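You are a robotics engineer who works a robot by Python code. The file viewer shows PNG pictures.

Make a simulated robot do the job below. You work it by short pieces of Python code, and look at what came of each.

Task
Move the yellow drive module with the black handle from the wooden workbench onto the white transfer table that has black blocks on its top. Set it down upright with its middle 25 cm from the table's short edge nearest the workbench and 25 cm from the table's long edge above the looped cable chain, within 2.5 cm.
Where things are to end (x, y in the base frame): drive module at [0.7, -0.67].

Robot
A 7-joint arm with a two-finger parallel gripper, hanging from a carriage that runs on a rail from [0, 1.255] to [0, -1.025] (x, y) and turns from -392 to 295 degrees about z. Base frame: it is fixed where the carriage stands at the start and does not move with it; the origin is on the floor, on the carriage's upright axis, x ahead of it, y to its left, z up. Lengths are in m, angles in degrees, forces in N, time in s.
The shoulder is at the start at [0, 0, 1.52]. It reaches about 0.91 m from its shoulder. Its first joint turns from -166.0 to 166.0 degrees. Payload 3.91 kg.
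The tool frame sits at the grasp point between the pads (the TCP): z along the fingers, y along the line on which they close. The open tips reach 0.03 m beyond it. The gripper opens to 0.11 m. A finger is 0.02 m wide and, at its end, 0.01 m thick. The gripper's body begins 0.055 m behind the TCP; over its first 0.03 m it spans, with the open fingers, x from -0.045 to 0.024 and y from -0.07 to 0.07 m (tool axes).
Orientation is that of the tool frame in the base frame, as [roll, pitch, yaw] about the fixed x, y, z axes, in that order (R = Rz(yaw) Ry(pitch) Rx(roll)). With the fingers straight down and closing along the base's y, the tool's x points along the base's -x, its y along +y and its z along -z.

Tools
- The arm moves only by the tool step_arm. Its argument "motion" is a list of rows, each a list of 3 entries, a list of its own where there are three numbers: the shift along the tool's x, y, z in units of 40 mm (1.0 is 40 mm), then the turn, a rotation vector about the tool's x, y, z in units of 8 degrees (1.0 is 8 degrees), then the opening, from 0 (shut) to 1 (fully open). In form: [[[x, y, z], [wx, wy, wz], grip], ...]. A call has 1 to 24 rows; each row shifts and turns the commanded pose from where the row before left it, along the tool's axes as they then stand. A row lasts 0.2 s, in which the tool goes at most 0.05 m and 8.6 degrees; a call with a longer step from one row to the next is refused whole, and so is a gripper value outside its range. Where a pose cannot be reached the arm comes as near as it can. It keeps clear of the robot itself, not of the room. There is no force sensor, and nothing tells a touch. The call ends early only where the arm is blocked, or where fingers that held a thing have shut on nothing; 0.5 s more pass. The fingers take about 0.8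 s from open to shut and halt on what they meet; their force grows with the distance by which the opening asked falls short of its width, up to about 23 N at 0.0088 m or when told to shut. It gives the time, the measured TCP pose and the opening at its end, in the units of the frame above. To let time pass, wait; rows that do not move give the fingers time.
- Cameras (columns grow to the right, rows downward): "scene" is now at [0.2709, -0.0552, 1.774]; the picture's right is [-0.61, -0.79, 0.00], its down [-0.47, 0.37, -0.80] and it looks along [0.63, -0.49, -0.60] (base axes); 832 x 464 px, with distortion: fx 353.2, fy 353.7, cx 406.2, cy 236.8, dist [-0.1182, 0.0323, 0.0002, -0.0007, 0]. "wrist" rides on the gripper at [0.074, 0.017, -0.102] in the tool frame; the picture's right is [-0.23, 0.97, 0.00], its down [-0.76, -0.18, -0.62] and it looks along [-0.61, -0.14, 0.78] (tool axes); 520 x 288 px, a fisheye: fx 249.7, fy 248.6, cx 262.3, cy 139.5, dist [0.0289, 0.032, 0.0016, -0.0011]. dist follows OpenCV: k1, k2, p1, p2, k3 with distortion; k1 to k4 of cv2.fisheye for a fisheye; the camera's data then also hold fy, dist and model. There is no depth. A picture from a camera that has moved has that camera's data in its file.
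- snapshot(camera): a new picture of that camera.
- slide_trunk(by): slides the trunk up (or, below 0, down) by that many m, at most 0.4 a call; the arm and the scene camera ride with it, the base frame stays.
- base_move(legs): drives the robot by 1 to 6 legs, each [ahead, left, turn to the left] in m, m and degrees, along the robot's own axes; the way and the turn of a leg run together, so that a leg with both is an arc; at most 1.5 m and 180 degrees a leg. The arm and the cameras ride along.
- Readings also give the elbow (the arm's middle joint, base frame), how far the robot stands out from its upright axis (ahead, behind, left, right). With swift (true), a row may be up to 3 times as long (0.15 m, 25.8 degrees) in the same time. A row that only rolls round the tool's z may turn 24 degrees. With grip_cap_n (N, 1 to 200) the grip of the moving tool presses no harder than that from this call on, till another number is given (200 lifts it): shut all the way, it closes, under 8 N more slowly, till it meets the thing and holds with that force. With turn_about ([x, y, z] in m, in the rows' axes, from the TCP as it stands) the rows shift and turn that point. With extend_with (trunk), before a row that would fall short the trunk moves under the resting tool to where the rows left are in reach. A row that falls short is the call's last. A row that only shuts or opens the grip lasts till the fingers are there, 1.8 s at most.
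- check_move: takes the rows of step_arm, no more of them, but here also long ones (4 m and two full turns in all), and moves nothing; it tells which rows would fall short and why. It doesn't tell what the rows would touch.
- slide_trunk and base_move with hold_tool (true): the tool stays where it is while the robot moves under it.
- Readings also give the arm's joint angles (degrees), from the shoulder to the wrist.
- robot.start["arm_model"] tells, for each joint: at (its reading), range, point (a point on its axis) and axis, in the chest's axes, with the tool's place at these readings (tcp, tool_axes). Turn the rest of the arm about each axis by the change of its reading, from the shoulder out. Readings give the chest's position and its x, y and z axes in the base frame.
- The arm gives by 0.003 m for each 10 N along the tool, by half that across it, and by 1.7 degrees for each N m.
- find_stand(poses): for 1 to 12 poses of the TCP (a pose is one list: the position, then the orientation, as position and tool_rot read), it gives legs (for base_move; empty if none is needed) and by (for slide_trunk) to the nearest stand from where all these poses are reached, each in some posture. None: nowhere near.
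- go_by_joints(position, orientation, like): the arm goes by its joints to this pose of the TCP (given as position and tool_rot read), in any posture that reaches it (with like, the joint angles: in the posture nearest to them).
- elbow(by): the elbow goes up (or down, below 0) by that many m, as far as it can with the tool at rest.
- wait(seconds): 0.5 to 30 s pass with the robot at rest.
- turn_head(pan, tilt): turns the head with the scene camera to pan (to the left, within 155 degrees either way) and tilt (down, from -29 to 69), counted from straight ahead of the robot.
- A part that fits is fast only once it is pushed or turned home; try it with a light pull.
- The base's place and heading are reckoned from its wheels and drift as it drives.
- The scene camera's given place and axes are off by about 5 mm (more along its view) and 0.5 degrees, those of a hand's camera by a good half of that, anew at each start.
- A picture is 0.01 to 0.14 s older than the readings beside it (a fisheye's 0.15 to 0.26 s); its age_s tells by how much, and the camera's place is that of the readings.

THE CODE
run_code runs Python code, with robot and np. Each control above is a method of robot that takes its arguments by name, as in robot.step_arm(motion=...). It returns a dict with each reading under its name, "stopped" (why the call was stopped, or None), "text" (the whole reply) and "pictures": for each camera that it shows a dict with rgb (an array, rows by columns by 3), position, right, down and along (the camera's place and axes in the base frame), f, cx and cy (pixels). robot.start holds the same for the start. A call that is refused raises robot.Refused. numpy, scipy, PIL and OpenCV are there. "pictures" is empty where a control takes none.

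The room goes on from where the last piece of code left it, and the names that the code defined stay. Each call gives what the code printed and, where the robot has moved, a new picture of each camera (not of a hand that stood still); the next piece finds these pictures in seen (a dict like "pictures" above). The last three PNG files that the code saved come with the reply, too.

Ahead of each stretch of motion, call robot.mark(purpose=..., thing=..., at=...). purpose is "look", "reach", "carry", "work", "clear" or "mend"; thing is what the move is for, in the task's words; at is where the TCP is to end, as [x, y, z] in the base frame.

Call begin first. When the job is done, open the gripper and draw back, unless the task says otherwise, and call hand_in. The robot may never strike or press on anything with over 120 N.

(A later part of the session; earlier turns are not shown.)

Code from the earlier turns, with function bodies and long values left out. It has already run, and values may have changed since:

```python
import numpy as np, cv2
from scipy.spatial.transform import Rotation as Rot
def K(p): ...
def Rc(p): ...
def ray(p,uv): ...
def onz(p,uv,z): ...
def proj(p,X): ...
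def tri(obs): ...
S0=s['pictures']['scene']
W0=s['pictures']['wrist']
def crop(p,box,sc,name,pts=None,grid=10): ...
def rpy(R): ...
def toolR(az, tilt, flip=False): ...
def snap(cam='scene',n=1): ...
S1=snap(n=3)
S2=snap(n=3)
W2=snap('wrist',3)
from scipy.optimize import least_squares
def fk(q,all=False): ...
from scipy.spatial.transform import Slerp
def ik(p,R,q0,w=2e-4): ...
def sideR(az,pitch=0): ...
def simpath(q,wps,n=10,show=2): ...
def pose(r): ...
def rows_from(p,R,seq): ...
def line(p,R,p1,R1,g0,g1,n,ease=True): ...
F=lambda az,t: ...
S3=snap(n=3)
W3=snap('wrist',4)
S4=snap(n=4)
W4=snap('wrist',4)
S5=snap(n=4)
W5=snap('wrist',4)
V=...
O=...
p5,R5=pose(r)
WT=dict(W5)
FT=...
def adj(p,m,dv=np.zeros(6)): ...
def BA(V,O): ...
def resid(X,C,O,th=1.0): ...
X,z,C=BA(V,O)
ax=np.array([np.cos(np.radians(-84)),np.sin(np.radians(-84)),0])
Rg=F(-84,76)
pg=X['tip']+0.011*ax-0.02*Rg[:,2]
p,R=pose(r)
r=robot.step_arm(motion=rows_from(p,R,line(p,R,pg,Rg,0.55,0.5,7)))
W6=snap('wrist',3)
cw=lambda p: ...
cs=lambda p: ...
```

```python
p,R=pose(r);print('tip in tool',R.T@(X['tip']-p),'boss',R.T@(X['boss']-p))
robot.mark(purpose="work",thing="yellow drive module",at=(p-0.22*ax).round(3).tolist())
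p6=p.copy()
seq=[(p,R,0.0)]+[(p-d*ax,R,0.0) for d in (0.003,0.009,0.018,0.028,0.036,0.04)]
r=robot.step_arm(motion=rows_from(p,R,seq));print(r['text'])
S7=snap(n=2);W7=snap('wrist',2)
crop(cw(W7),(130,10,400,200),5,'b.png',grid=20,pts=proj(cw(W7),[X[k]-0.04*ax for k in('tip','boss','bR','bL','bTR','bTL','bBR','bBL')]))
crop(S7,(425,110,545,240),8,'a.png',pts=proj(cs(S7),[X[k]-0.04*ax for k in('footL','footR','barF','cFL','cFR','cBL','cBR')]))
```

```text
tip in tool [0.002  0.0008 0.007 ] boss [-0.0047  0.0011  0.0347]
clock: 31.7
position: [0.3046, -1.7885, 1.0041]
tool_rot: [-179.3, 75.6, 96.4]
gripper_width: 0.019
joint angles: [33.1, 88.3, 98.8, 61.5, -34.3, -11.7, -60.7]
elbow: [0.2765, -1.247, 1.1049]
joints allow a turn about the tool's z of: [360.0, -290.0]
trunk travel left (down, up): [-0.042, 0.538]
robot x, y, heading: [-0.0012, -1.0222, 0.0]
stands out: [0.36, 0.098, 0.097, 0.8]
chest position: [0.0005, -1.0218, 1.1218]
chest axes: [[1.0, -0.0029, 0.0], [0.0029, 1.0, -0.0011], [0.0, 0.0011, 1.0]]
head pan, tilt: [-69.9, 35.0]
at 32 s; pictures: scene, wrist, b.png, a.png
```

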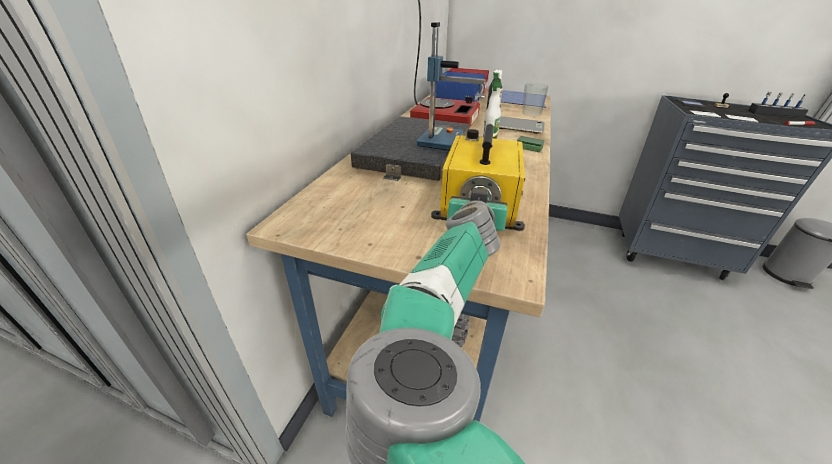

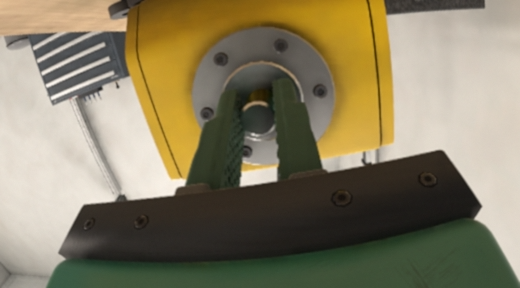

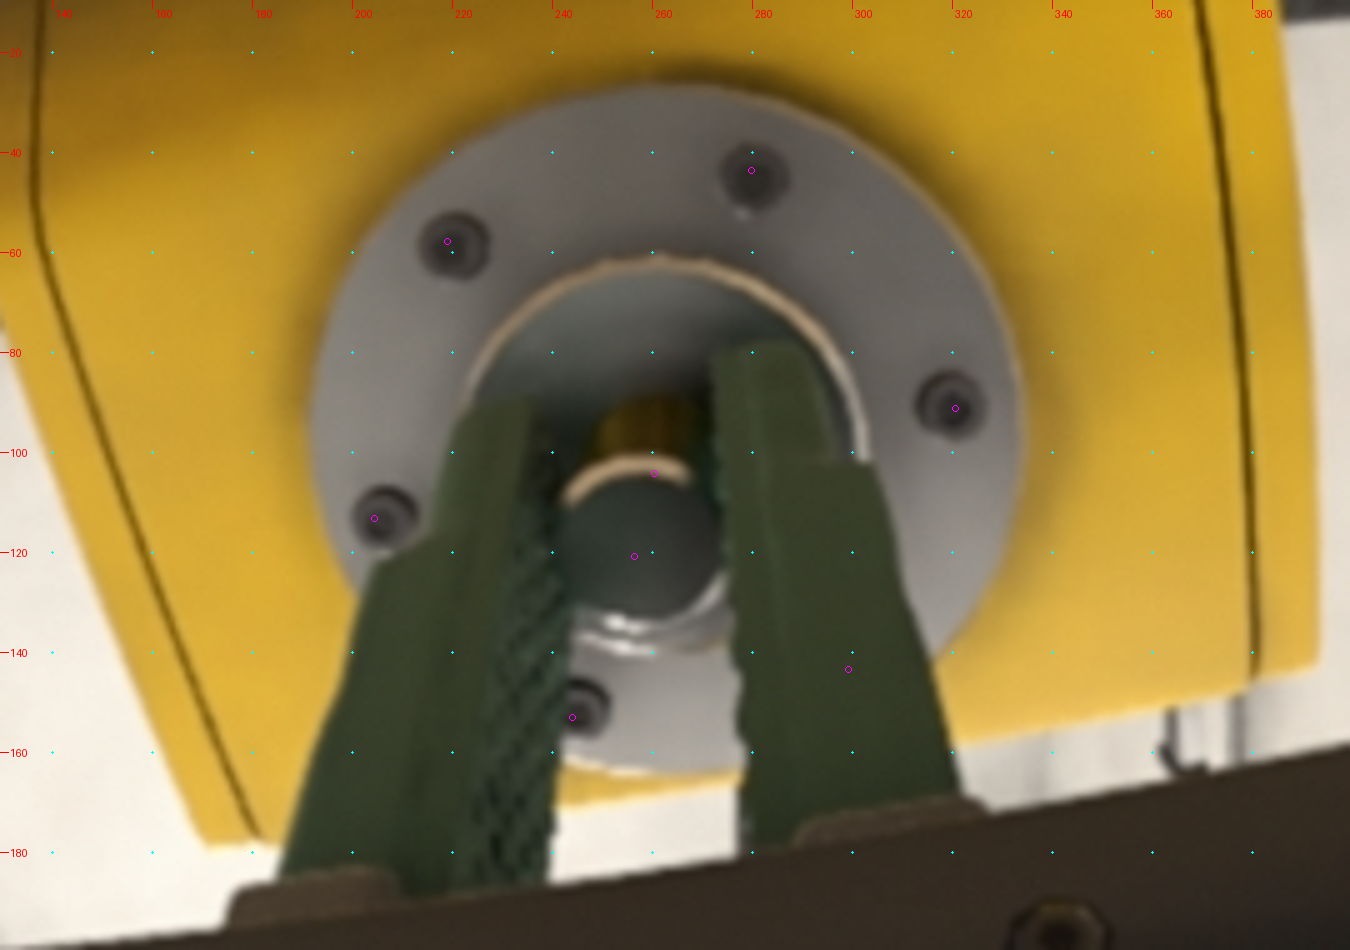

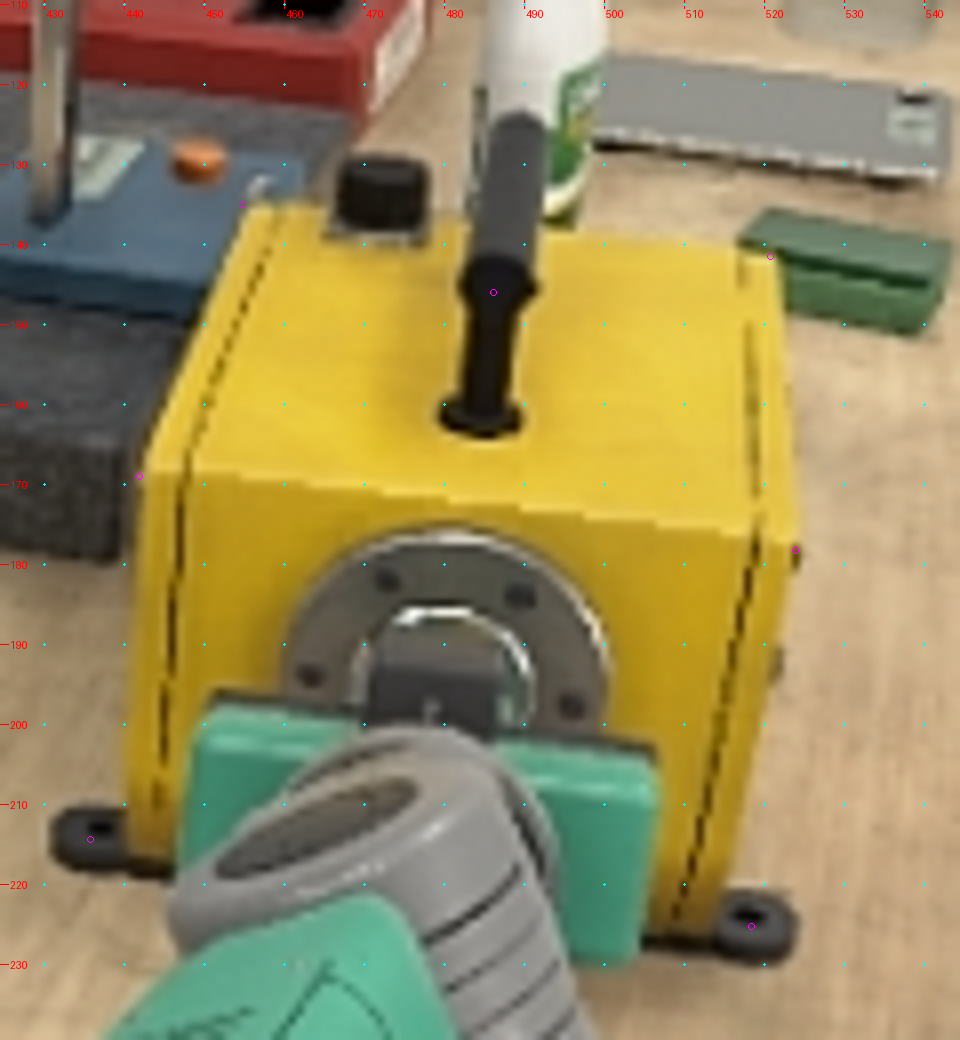

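```python
p,R=pose(r)
r=robot.step_arm(motion=rows_from(p,R,line(p,R,p-0.18*ax,R,0,0,12)));print(r['text'])
S8=snap(n=4);W8=snap('wrist',3)
crop(cw(W8),(130,10,400,200),5,'b.png',grid=20,pts=proj(cw(W8),[X[k]-0.218*ax for k in('tip','boss','bR','bL','bTR','bTL','bBR','bBL')]))
crop(S8,(410,130,550,290),7,'a.png',pts=proj(cs(S8),[X[k]-0.218*ax for k in('footL','footR','barF','barB','cFL','cFR','cBL','cBR')]))
```

```text
clock: 34.6
position: [0.2851, -1.6051, 1.0049]
tool_rot: [-179.0, 75.6, 96.7]
gripper_width: 0.019
joint angles: [1.9, 82.0, 93.9, 108.0, -19.7, -29.0, -65.4]
elbow: [0.3477, -1.0724, 1.0708]
joints allow a turn about the tool's z of: [140.0, -180.0]
trunk travel left (down, up): [-0.042, 0.538]
robot x, y, heading: [-0.0012, -1.0223, 0.0]
stands out: [0.421, 0.094, 0.094, 0.616]
chest position: [-0.0001, -1.0234, 1.1198]
chest axes: [[1.0, -0.0029, 0.0002], [0.0029, 1.0, -0.0009], [-0.0002, 0.0009, 1.0]]
head pan, tilt: [-69.9, 35.0]
at 35 s; pictures: scene, wrist, b.png, a.png
```

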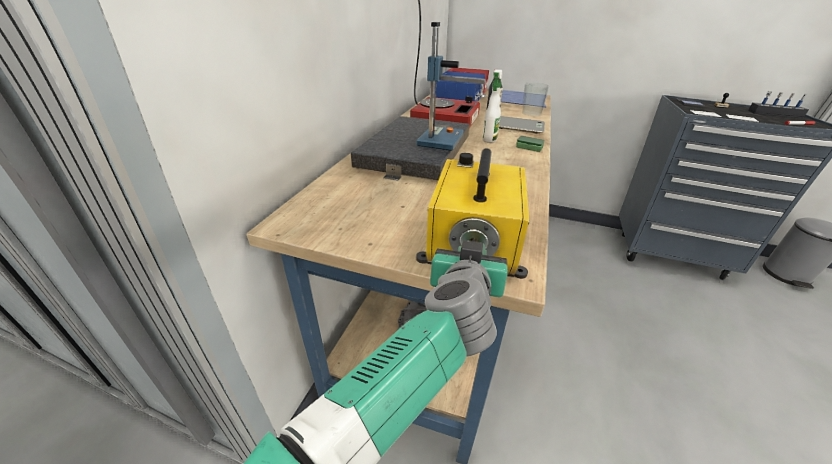

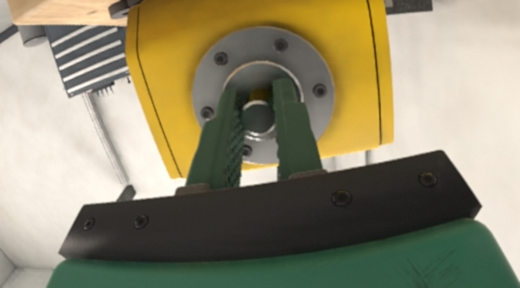

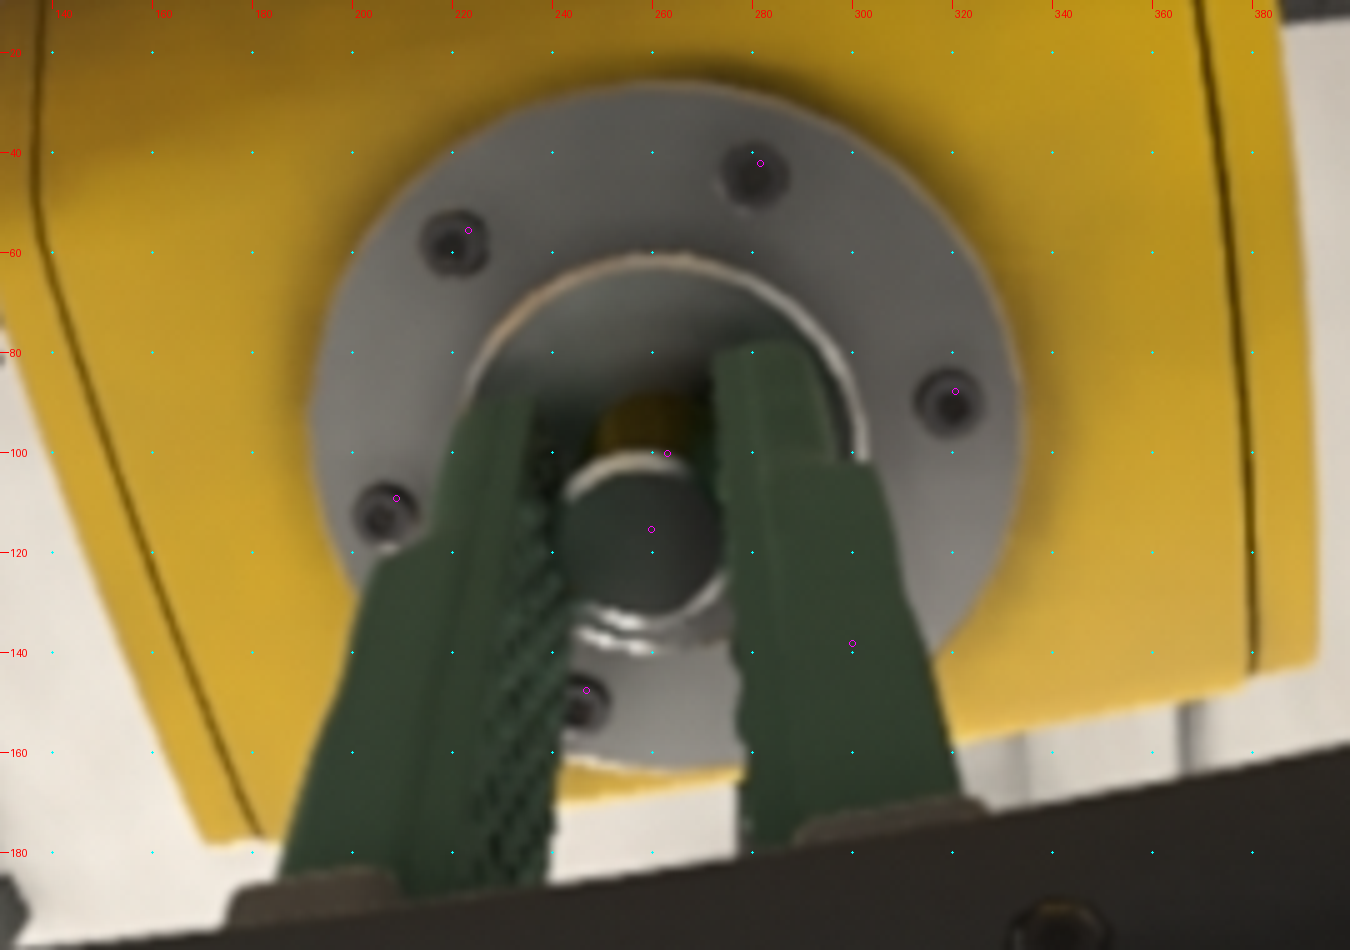

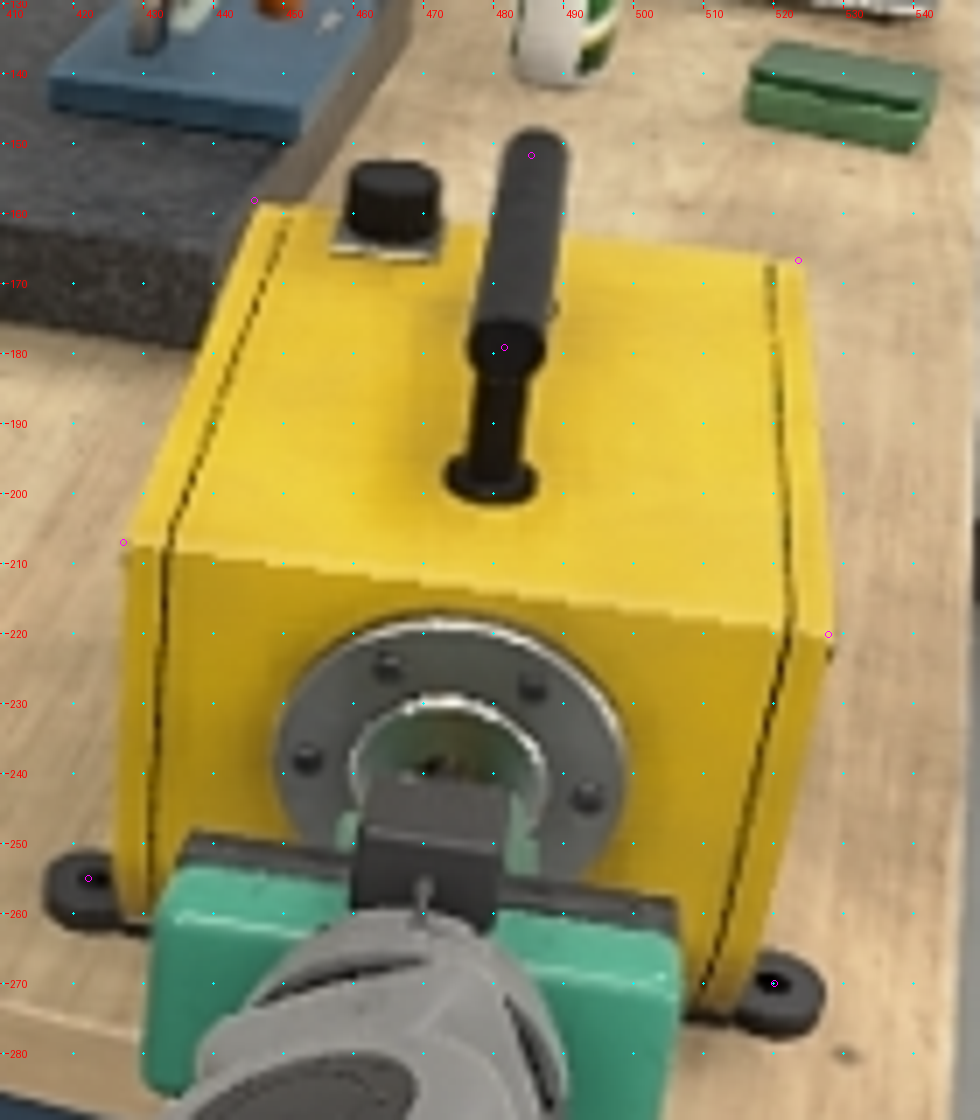

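```python
from scipy.interpolate import CubicSpline
c8=cs(S8)
obs={'barF':(481.8,179.6),'barB':(485.9,152.3),'postF':(479.5,198),'footL':(423,255),'footR':(519.8,269.8)}
sh=np.mean([onz(c8,uv,X[k][2])-X[k] for k,uv in obs.items()],0);print('shift',sh,'tcp shift',pose(r)[0]-p6)
lat=np.array([-ax[1],ax[0],0]);bc=(X['barF']+X['barB'])/2
for k in('tip','boss','barF','barB','postF','cFL','cFR','cBL','cBR','footL','footR'):print(k,np.array([(X[k]-bc)@ax,(X[k]-bc)@lat,X[k][2]]))
for nm,pt in (('footRB',onz(C['S4'],(496.8,284),0.904)),('footRB w',onz(C['W3'],(103.7,137.3),0.904)),('postB',onz(C['W2'],(37.3,201),1.057)),('postB',onz(C['S3'],(471.3,257.3),1.057))):print(nm,(pt-bc)@ax,(pt-bc)@lat)
def spline(pts,n):
    pts=np.array(pts);d=np.r_[0,np.cumsum(np.linalg.norm(np.diff(pts,axis=0),axis=1))];c=CubicSpline(d/d[-1],pts,bc_type='natural')
    t=np.arange(1,n+1)/n;t=0.5*t+0.5*(3*t*t-2*t**3);return c(t),t
p,R=pose(r)
hc=bc+(sh+p-p6)/2*[1,1,0];print('handle',hc)
ph=hc+0.004*ax+[0,0,-0.002];Rh=F(-84,45)
up=np.array([0,0,1.])
pts,t=spline([p,p-0.018*ax+0.045*up,p+0.02*ax+0.122*up,ph-0.06*ax+0.042*up,ph],14)
sl=Slerp([0,1],Rot.from_matrix([R,Rh]))
seqH=[(p,R,0.4)]+[(a,sl(min(1,b/0.8)).as_matrix(),0.5) for a,b in zip(pts,t)]
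for a,Rr,g in seqH:
    f=lambda v:np.array([(a+Rr@v-hc)@ax,(a+Rr@v)[2]]).round(3)
    print('tip',f([0,0,.03]),'body',f([.024,0,-.055]),'cam',f([.074,0,-.102]))
print(robot.check_move(motion=rows_from(p,R,seqH))['text'])
```

```text
shift [-0.0237  0.2183 -0.    ] tcp shift [-0.0236  0.2218  0.0005]
tip [-0.1531  0.      1.0007]
boss [-0.1246  0.0001  1.0004]
barF [-0.0706 -0.      1.1008]
barB [0.0706 0.     1.1001]
postF [-0.0586  0.0002  1.0581]
cFL [-0.1092  0.091   1.0511]
cFR [-0.1097 -0.09    1.0511]
cBL [0.127  0.091  1.0532]
cBR [ 0.1231 -0.0903  1.0546]
footL [-0.064   0.1051  0.9033]
footR [-0.0662 -0.1049  0.9045]
footRB 0.12151322442767876 -0.1053269374516348
footRB w 0.12197470283300933 -0.10362604700167911
postB 0.06276704218156698 0.0020658638561944906
postB 0.05729574722796729 0.0010397848016823416
handle [ 0.3024 -1.7653  1.1005]
tip [-0.132  0.997] body [-0.22   0.995] cam [-0.278  0.959]
tip [-0.139  1.008] body [-0.227  1.009] cam [-0.286  0.973]
tip [-0.146  1.022] body [-0.234  1.026] cam [-0.294  0.993]
tip [-0.151  1.04 ] body [-0.239  1.047] cam [-0.301  1.017]
tip [-0.15  1.06] body [-0.238  1.072] cam [-0.301  1.045]
tip [-0.142  1.082] body [-0.229  1.099] cam [-0.293  1.076]
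tip [-0.126  1.102] body [-0.212  1.124] cam [-0.278  1.105]
tip [-0.105  1.117] body [-0.189  1.144] cam [-0.256  1.129]
tip [-0.08   1.125] body [-0.162  1.157] cam [-0.23   1.145]
tip [-0.055  1.125] body [-0.135  1.162] cam [-0.203  1.154]
tip [-0.032  1.119] body [-0.11  1.16] cam [-0.179  1.156]
tip [-0.013  1.109] body [-0.09   1.152] cam [-0.159  1.15 ]
tip [0.003 1.097] body [-0.074  1.14 ] cam [-0.143  1.138]
tip [0.016 1.086] body [-0.061  1.129] cam [-0.13   1.127]
tip [0.025 1.077] body [-0.052  1.12 ] cam [-0.12   1.118]
every row is in reach
at 35 s; pictures: scene, wrist
```

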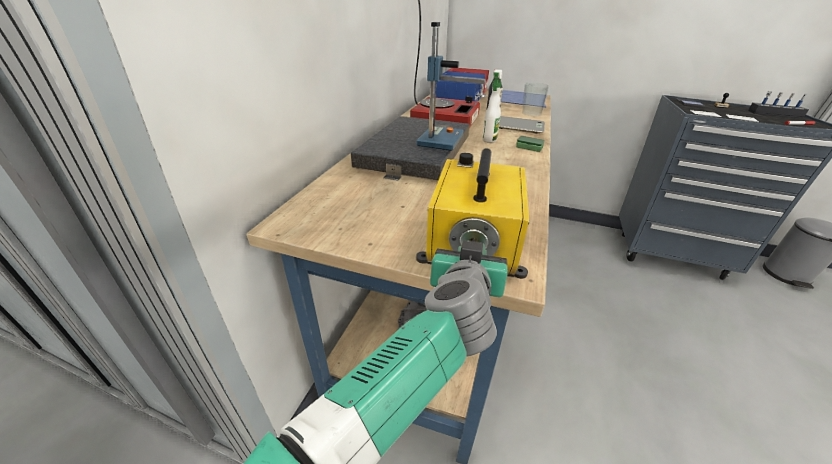

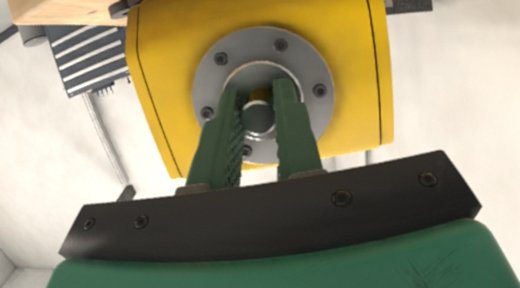

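```python
robot.mark(purpose="reach",thing="black handle of the yellow drive module",at=ph.round(3).tolist())
r=robot.step_arm(motion=rows_from(p,R,seqH));print(r['text'])
S9=snap(n=3);W9=snap('wrist',3)
D=hc-bc
crop(cw(W9),(0,0,520,288),3,'b.png',grid=20,pts=proj(cw(W9),[X[k]+D for k in('barF','barB','postF','cBL','cBR')]))
crop(S9,(410,100,550,290),6,'a.png',pts=proj(cs(S9),[X[k]+D for k in('footL','footR','barF','barB','cFL','cFR','cBL','cBR','tip')]))
p,R=pose(r);print((p-hc)@ax,(p-hc)@lat,(p-hc)[2])
```

```text
clock: 38.4
position: [0.3017, -1.7694, 1.098]
tool_rot: [180.0, 45.1, 96.1]
gripper_width: 0.0549
joint angles: [43.1, 101.2, 90.0, 42.8, -95.4, -53.0, -3.3]
elbow: [0.2253, -1.2885, 1.1897]
joints allow a turn about the tool's z of: [170.0, -170.0]
trunk travel left (down, up): [-0.042, 0.538]
robot x, y, heading: [-0.0012, -1.0222, 0.0]
stands out: [0.357, 0.1, 0.1, 0.779]
chest position: [0.0004, -1.0215, 1.1197]
chest axes: [[1.0, -0.0029, 0.0], [0.0029, 1.0, 0.0], [0.0, 0.0, 1.0]]
head pan, tilt: [-69.9, 35.0]
0.00399690482403352 -0.0011641552661333053 -0.002463861424710112
at 38 s; pictures: scene, wrist, b.png, a.png
```

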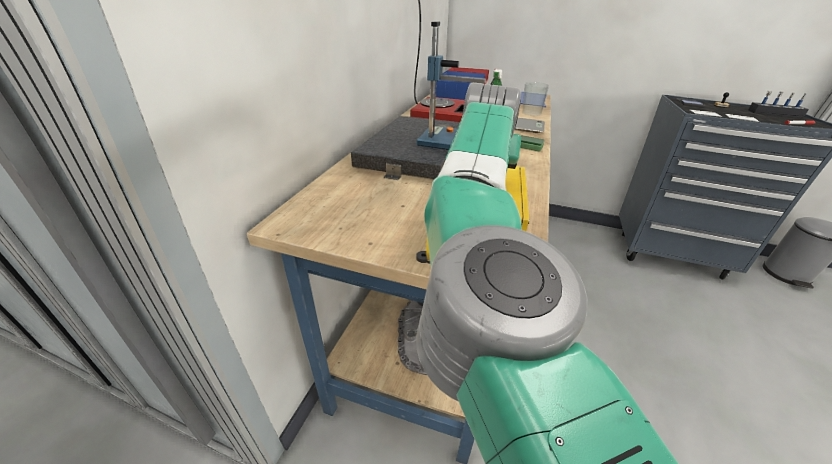

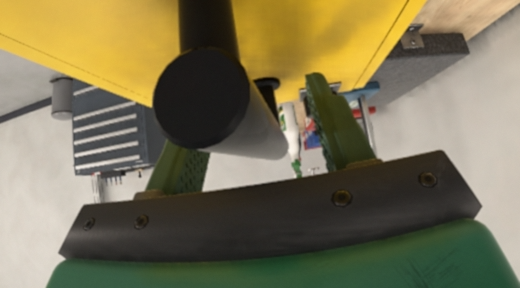

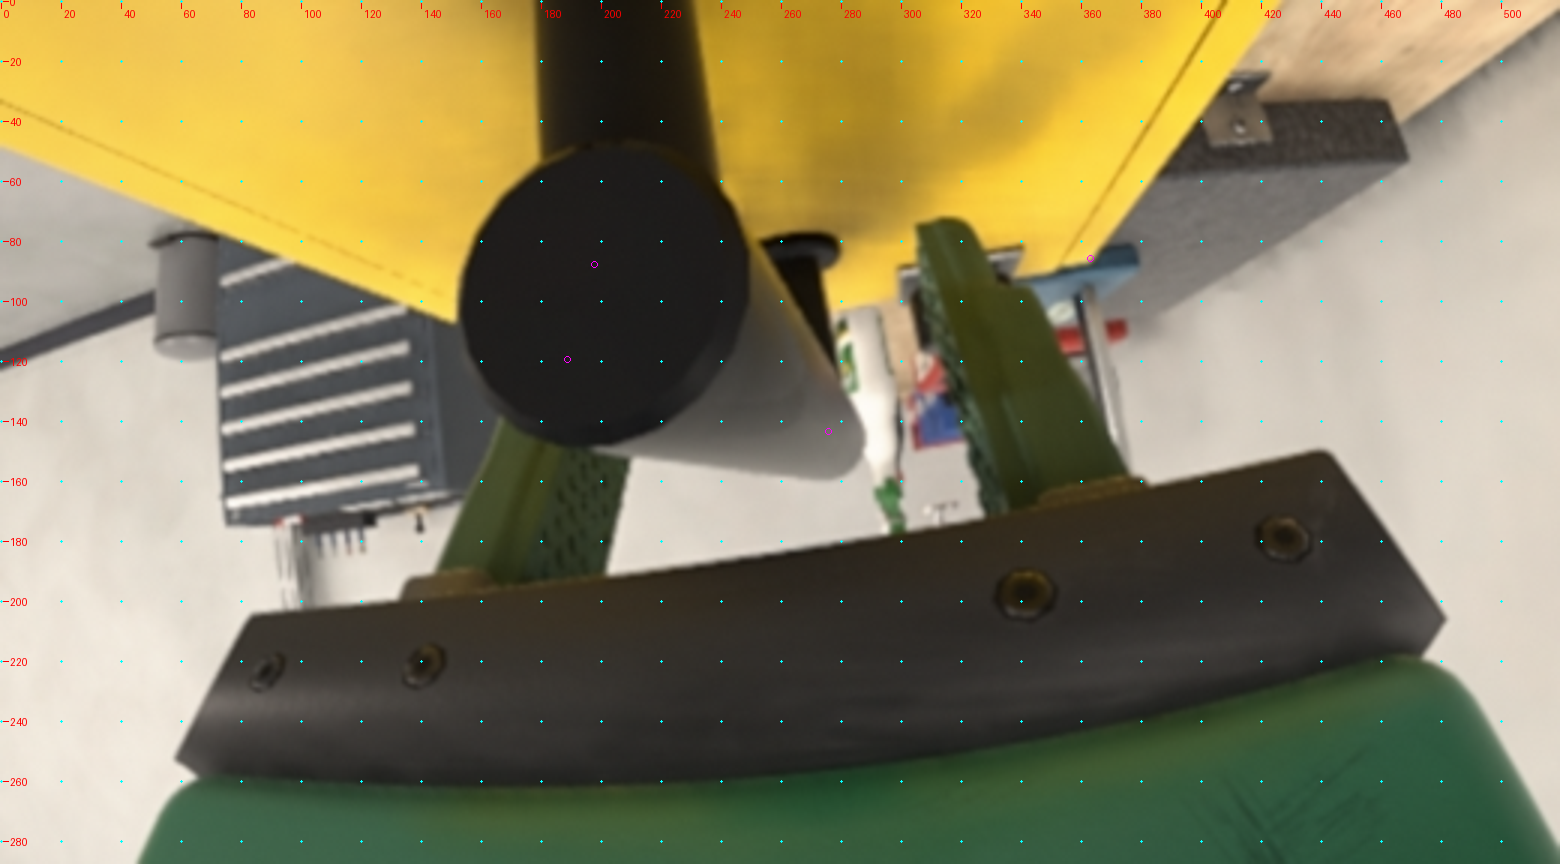

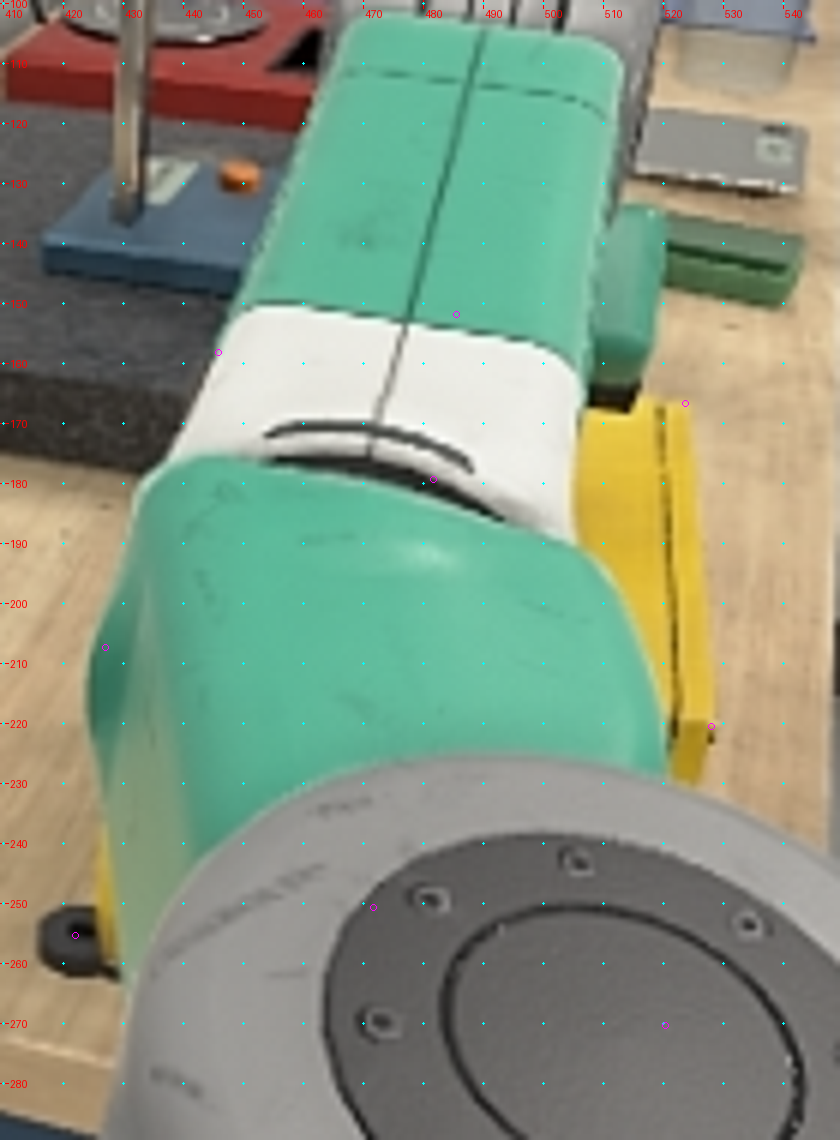

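```python
p9,R9=p.copy(),R.copy()
robot.mark(purpose="carry",thing="yellow drive module",at=(p+[0,0,0.3]).round(3).tolist())
seq=[(p,R,0.0)]+[(p+d*up,R,0.0) for d in (0.003,0.009,0.017,0.025,0.03)]
r=robot.step_arm(motion=rows_from(p,R,seq));print(r['text'])
S10=snap(n=1);W10=snap('wrist',1)
crop(W10,(0,0,520,288),3,'b.png',grid=20)
p,R=pose(r);print(p-p9,np.degrees(Rot.from_matrix(R9.T@R).as_rotvec()))
crop(S10,(410,100,550,290),6,'a.png',pts=proj(cs(S10),[X[k]+D+p-p9 for k in('footL','footR','barF','barB','cFL','cFR','cBL','cBR','tip')]))
```

```text
clock: 40.5
position: [0.3007, -1.7668, 1.1206]
tool_rot: [-179.8, 44.3, 96.2]
gripper_width: 0.0207
joint angles: [45.3, 102.6, 88.0, 38.0, -96.2, -56.6, -0.3]
elbow: [0.2182, -1.2963, 1.1986]
joints allow a turn about the tool's z of: [170.0, -170.0]
trunk travel left (down, up): [-0.042, 0.538]
robot x, y, heading: [-0.0012, -1.0222, 0.0]
stands out: [0.357, 0.101, 0.102, 0.775]
chest position: [-0.0001, -1.0205, 1.1207]
chest axes: [[1.0, -0.003, -0.0008], [0.003, 1.0, 0.0019], [0.0008, -0.0019, 1.0]]
head pan, tilt: [-69.9, 35.0]
[-0.001   0.0026  0.0226] [ 0.1297  0.7999 -0.0725]
at 41 s; pictures: scene, wrist, b.png, a.png
```

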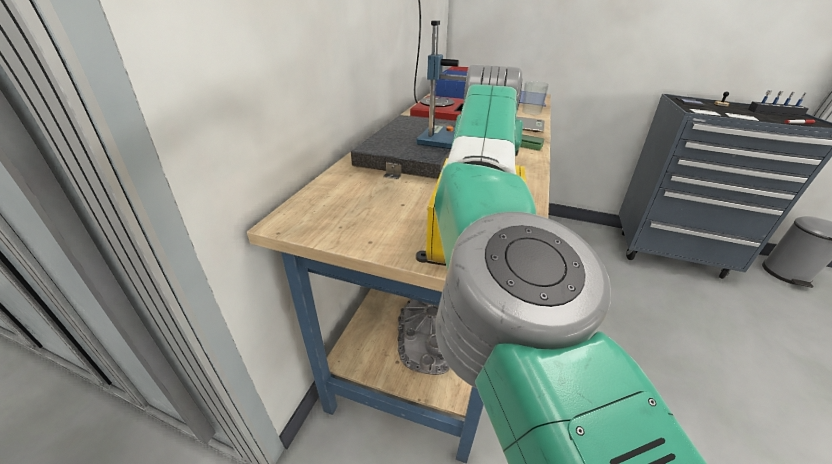

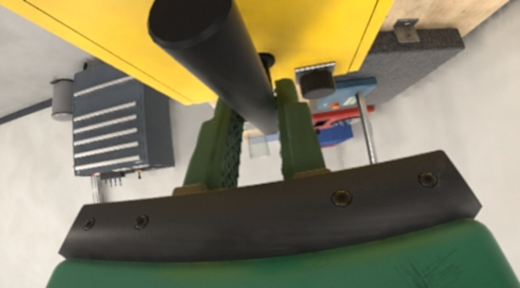

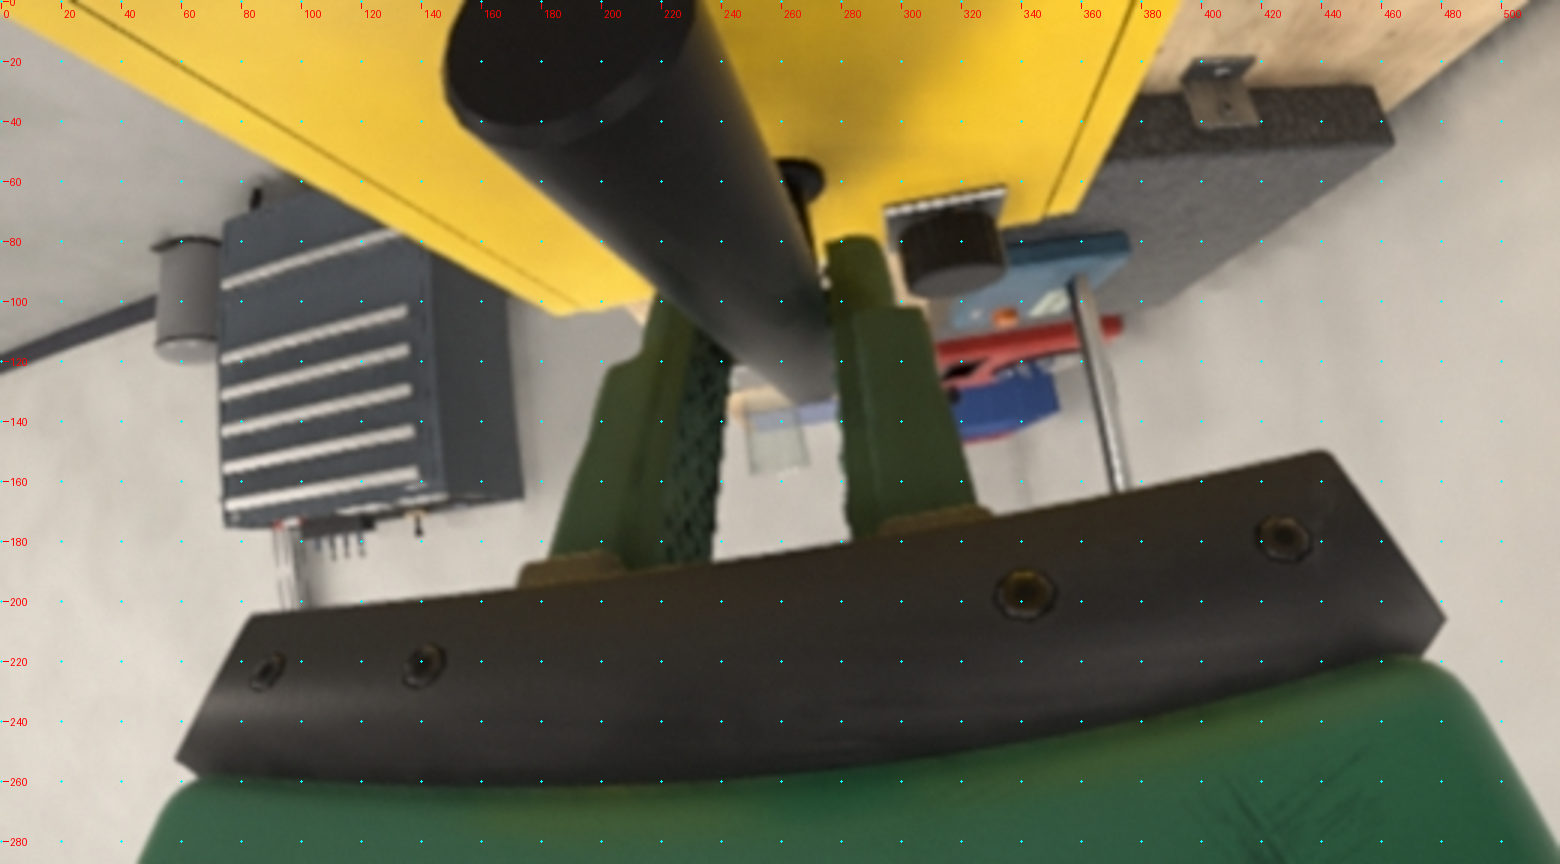

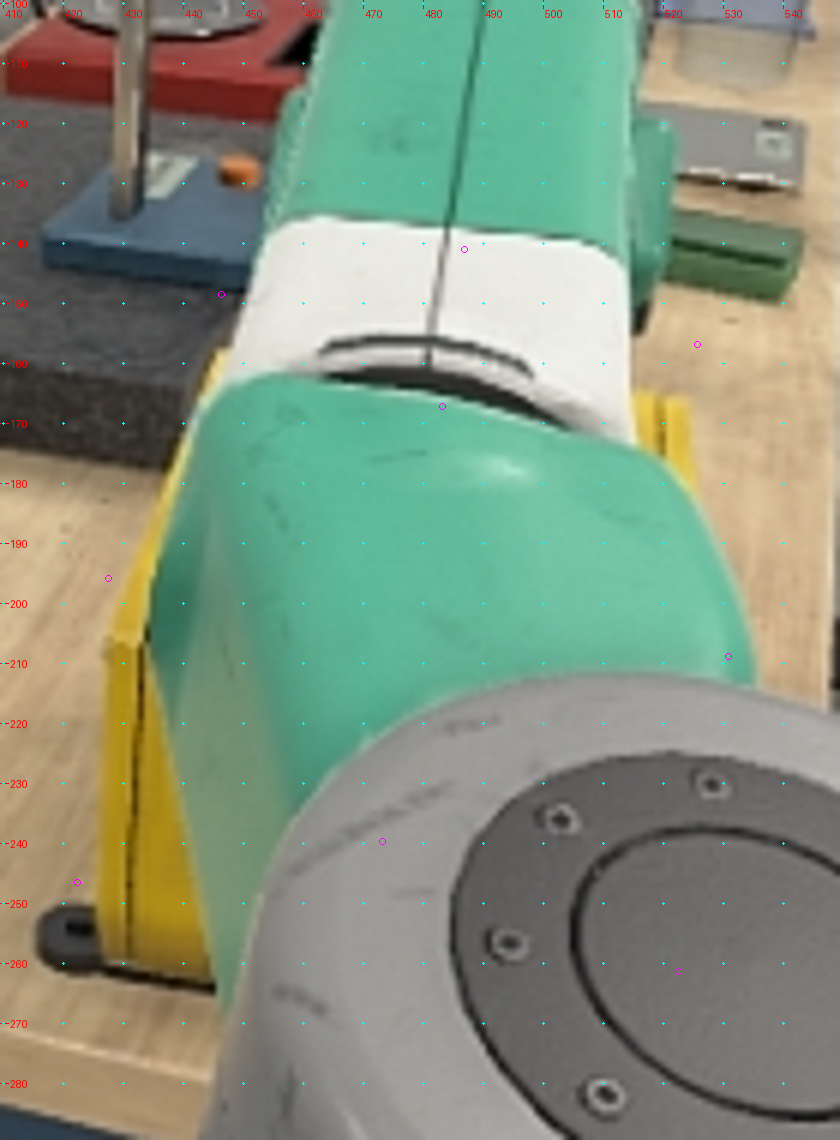

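```python
wt=adj(WT,z[6:12])
print('rail corners in tool',onz(wt,[(83,205),(440,150)],-0.055))
def hookR(ax,gam,phi):
    lat=np.array([-ax[1],ax[0],0]);g,f=np.radians([gam,phi])
    n=np.cos(f)*lat-np.sin(f)*up
    zz=np.sin(g)*ax+np.cos(g)*n;xx=-np.cos(g)*ax+np.sin(g)*n
    return np.array([xx,np.cross(zz,xx),zz]).T
print(np.abs(hookR(ax,45,90)-Rh).max())
ch=np.array([0,-1.022,1.1205]);q=np.array(r['joint angles'])
pk=hc+0.004*ax+[0,0,0.0005]
q=simpath(q,[(pk-ch,hookR(ax,40,72)),(pk-ch,hookR(ax,35,50)),(pk-ch,hookR(ax,30,30)),(pk-ch+[0,0,0.03],hookR(ax,30,30))],n=4)
ch2=ch+[0,0,0.27]
q=simpath(q,[(np.array([0.7,-0.67,1.39])-ch2,hookR(np.array([1.,0,0]),30,30)),(np.array([0.7,-0.67,1.29])-ch2,hookR(np.array([1.,0,0]),30,30))],n=10)
for ga,fi in((40,72),(35,50),(30,30)):
    Rr=hookR(ax,ga,fi)
    low=lambda V_:min((pk+Rr@np.array(v))[2] for v in V_)-1.052
    print(ga,fi,'tip',low([[a,b,.03] for a in(-.01,.01) for b in(-.031,.031)]),'body',low([[a,b,-.055] for a in(-.045,.024) for b in(-.07,.07)]),'cam',low([[.074,.017,-.1]]))
c10=cw(W10);print('module top corners now',onz(c10,[(358,70),(184,104.5)],1.053)-D,X['cBL'],X['cBR'])
```

```text
rail corners in tool [[ 0.0206 -0.0579 -0.055 ]
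 [ 0.0211  0.056  -0.055 ]]
5.551115123125783e-17
2 [ 46. 104.  93.  41. -91. -57.  -3.] 0.0 elbow [ 0.21 -0.28  0.08]
4 [ 47. 105.  98.  43. -85. -57.  -5.] 0.0 elbow [ 0.21 -0.28  0.09]

2 [ 50. 107. 104.  44. -78. -59.  -8.] 0.0 elbow [ 0.19 -0.29  0.09]
4 [ 53. 108. 110.  45. -72. -62. -10.] 0.0 elbow [ 0.18 -0.3   0.1 ]

2 [ 57. 108. 116.  44. -65. -65. -12.] 0.0 elbow [ 0.16 -0.31  0.09]
4 [ 60. 107. 121.  43. -60. -68. -13.] 0.0 elbow [ 0.14 -0.32  0.09]

2 [ 60. 108. 120.  42. -60. -68. -11.] 0.0 elbow [ 0.14 -0.32  0.09]
4 [ 61. 109. 120.  40. -61. -68.  -9.] 0.0 elbow [ 0.14 -0.31  0.1 ]

2 [ 26. 124. 111.  92. -61. -85. -35.] 0.0 elbow [ 0.26 -0.16  0.19]
4 [ -8. 124.  98. 115. -59. -94. -41.] 0.0 elbow [0.3  0.   0.19]
6 [-38. 124.  95. 120. -55. -88. -38.] 0.0 elbow [0.26 0.15 0.2 ]
8 [-53. 121. 101. 105. -51. -77. -29.] 0.0 elbow [0.22 0.23 0.17]
10 [-48. 110. 109.  63. -52. -66. -12.] 0.0 elbow [0.25 0.23 0.11]

2 [-48. 109. 110.  64. -50. -66. -14.] 0.0 elbow [0.25 0.23 0.1 ]
4 [-48. 107. 111.  65. -48. -66. -16.] 0.0 elbow [0.26 0.23 0.09]
6 [-48. 106. 111.  65. -47. -65. -18.] 0.0 elbow [0.26 0.23 0.08]
8 [-48. 104. 112.  65. -45. -65. -20.] 0.0 elbow [0.26 0.23 0.07]
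10 [-48. 103. 113.  65. -44. -64. -21.] 0.0 elbow [0.26 0.24 0.06]

40 72 tip 0.011414514369225248 body 0.05273115131059547 cam 0.08183408275490733
35 50 tip 0.005818388958806375 body 0.027936365681997755 cam 0.09012744485806246
30 30 tip 0.006626692850626004 body 0.006157781763871384 cam 0.08848756347826758
module top corners now [[ 0.4345 -2.1101  1.053 ]
 [ 0.2409 -2.1307  1.053 ]] [ 0.4299 -2.1021  1.0532] [ 0.2491 -2.1172  1.0546]
at 41 s; pictures: none, as the robot has not moved
```

```python
pc,Rcmd=p9+0.03*up,R9.copy()
def hookpose(t):
    ga=45-15*min(1,t*1.3);fi=90-60*t;f=np.radians(fi)
    n=np.cos(f)*lat-np.sin(f)*up
    return pk-n*0.005*min(1,(1-t)*2.5),hookR(ax,ga,fi)
G=0.36
robot.mark(purpose="mend",thing="black handle of the yellow drive module",at=pk.round(3).tolist())
seq=[(pc-0.007*up,Rcmd,0.2)]
for t,h in((0.03,0.011),(0.11,0.005),(0.22,0.001),(0.33,0.0)):
    a,Rr=hookpose(t);seq.append((a+h*up,Rr,G))
rest=[hookpose(t)+(G,) for t in (0.43,0.54,0.65,0.76,0.86,0.94,1.0)]
print(robot.check_move(motion=rows_from(pc,Rcmd,seq+rest))['text'])
r=robot.step_arm(motion=rows_from(pc,Rcmd,seq));print(r['text'])
p,R=pose(r);print(p-seq[-1][0],np.degrees(Rot.from_matrix(seq[-1][1].T@R).as_rotvec()))
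W11=snap('wrist',2)
crop(cw(W11),(0,0,520,288),3,'b.png',grid=20,pts=proj(cw(W11),[X[k]+D for k in('barF','barB','postF','cBL','cBR')]+[hc]))
```

```text
every row is in reach
clock: 42.0
position: [0.3032, -1.7703, 1.1067]
tool_rot: [154.9, 35.9, 80.7]
gripper_width: 0.0394
joint angles: [49.4, 105.9, 100.2, 40.3, -85.5, -58.6, -3.7]
elbow: [0.194, -1.306, 1.2115]
joints allow a turn about the tool's z of: [170.0, -170.0]
trunk travel left (down, up): [-0.042, 0.538]
robot x, y, heading: [-0.0012, -1.0223, 0.0]
stands out: [0.344, 0.1, 0.1, 0.776]
chest position: [0.0004, -1.0222, 1.1206]
chest axes: [[1.0, -0.0029, 0.0], [0.0029, 1.0, -0.0001], [0.0, 0.0001, 1.0]]
head pan, tilt: [-69.9, 35.0]
[ 0.002  -0.0008  0.001 ] [-0.2671 -0.0524  0.1423]
at 42 s; pictures: scene, wrist, b.png
```

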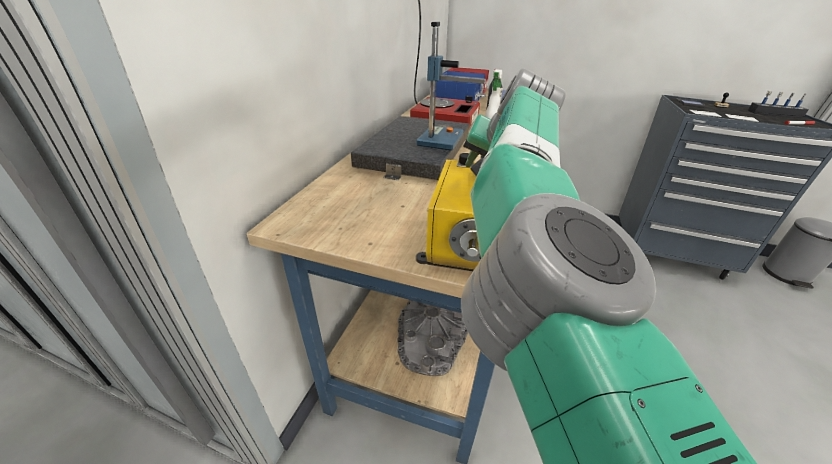

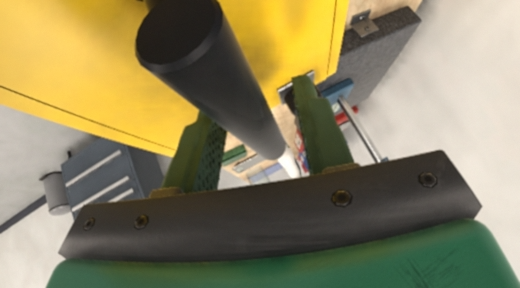

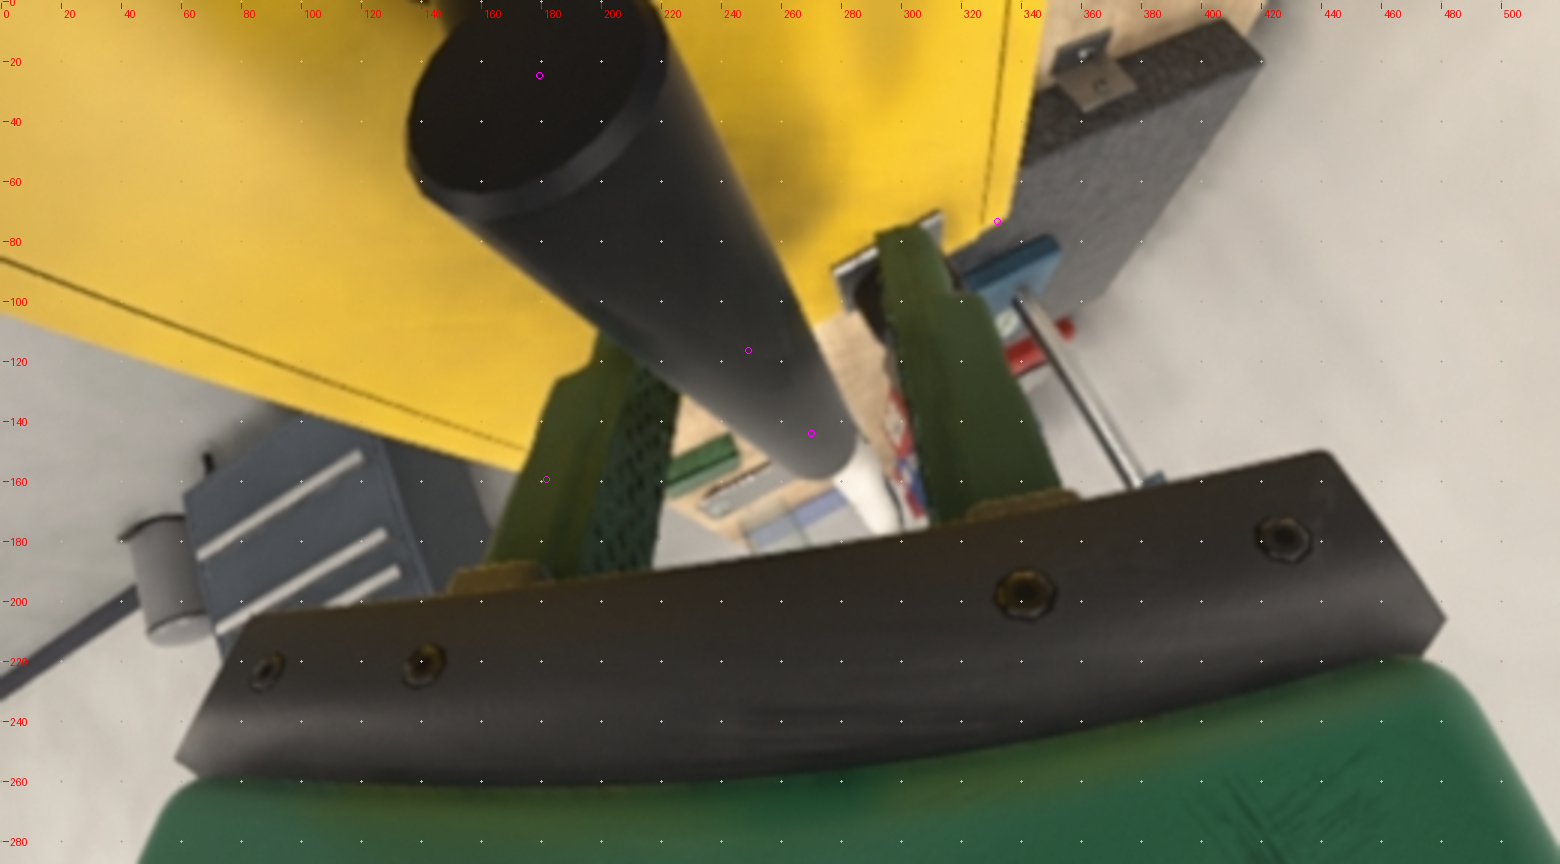

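```python
pc=(p+seq[-1][0])/2;Rcmd=seq[-1][1]
r=robot.step_arm(motion=rows_from(pc,Rcmd,rest));print(r['text'])
pc,Rcmd=rest[-1][0],rest[-1][1]
p,R=pose(r);print(p-pc,np.degrees(Rot.from_matrix(Rcmd.T@R).as_rotvec()))
W12=snap('wrist',3);S12=snap(n=3)
crop(cw(W12),(0,0,520,288),3,'b.png',grid=20,pts=proj(cw(W12),[X[k]+D for k in('barF','barB','postF','cBL','cBR')]+[hc,p]))
crop(S12,(410,90,590,290),6,'a.png',pts=proj(cs(S12),[X[k]+D for k in('footL','footR','barF','barB','cFL','cFR','cBL','cBR','tip')]))
```

```text
clock: 43.9
position: [0.3032, -1.7669, 1.1022]
tool_rot: [116.6, 14.4, 69.4]
gripper_width: 0.0394
joint angles: [59.5, 107.1, 119.8, 43.2, -58.7, -68.0, -12.4]
elbow: [0.1451, -1.3388, 1.2067]
joints allow a turn about the tool's z of: [180.0, -170.0]
trunk travel left (down, up): [-0.042, 0.538]
robot x, y, heading: [-0.0012, -1.0223, 0.0]
stands out: [0.347, 0.097, 0.097, 0.769]
chest position: [0.0006, -1.0221, 1.1211]
chest axes: [[1.0, -0.0029, 0.0001], [0.0029, 1.0, 0.0], [-0.0001, 0.0, 1.0]]
head pan, tilt: [-69.9, 35.0]
[0.0003 0.0024 0.0012] [0.0437 0.0044 0.0845]
at 44 s; pictures: scene, wrist, b.png, a.png
```

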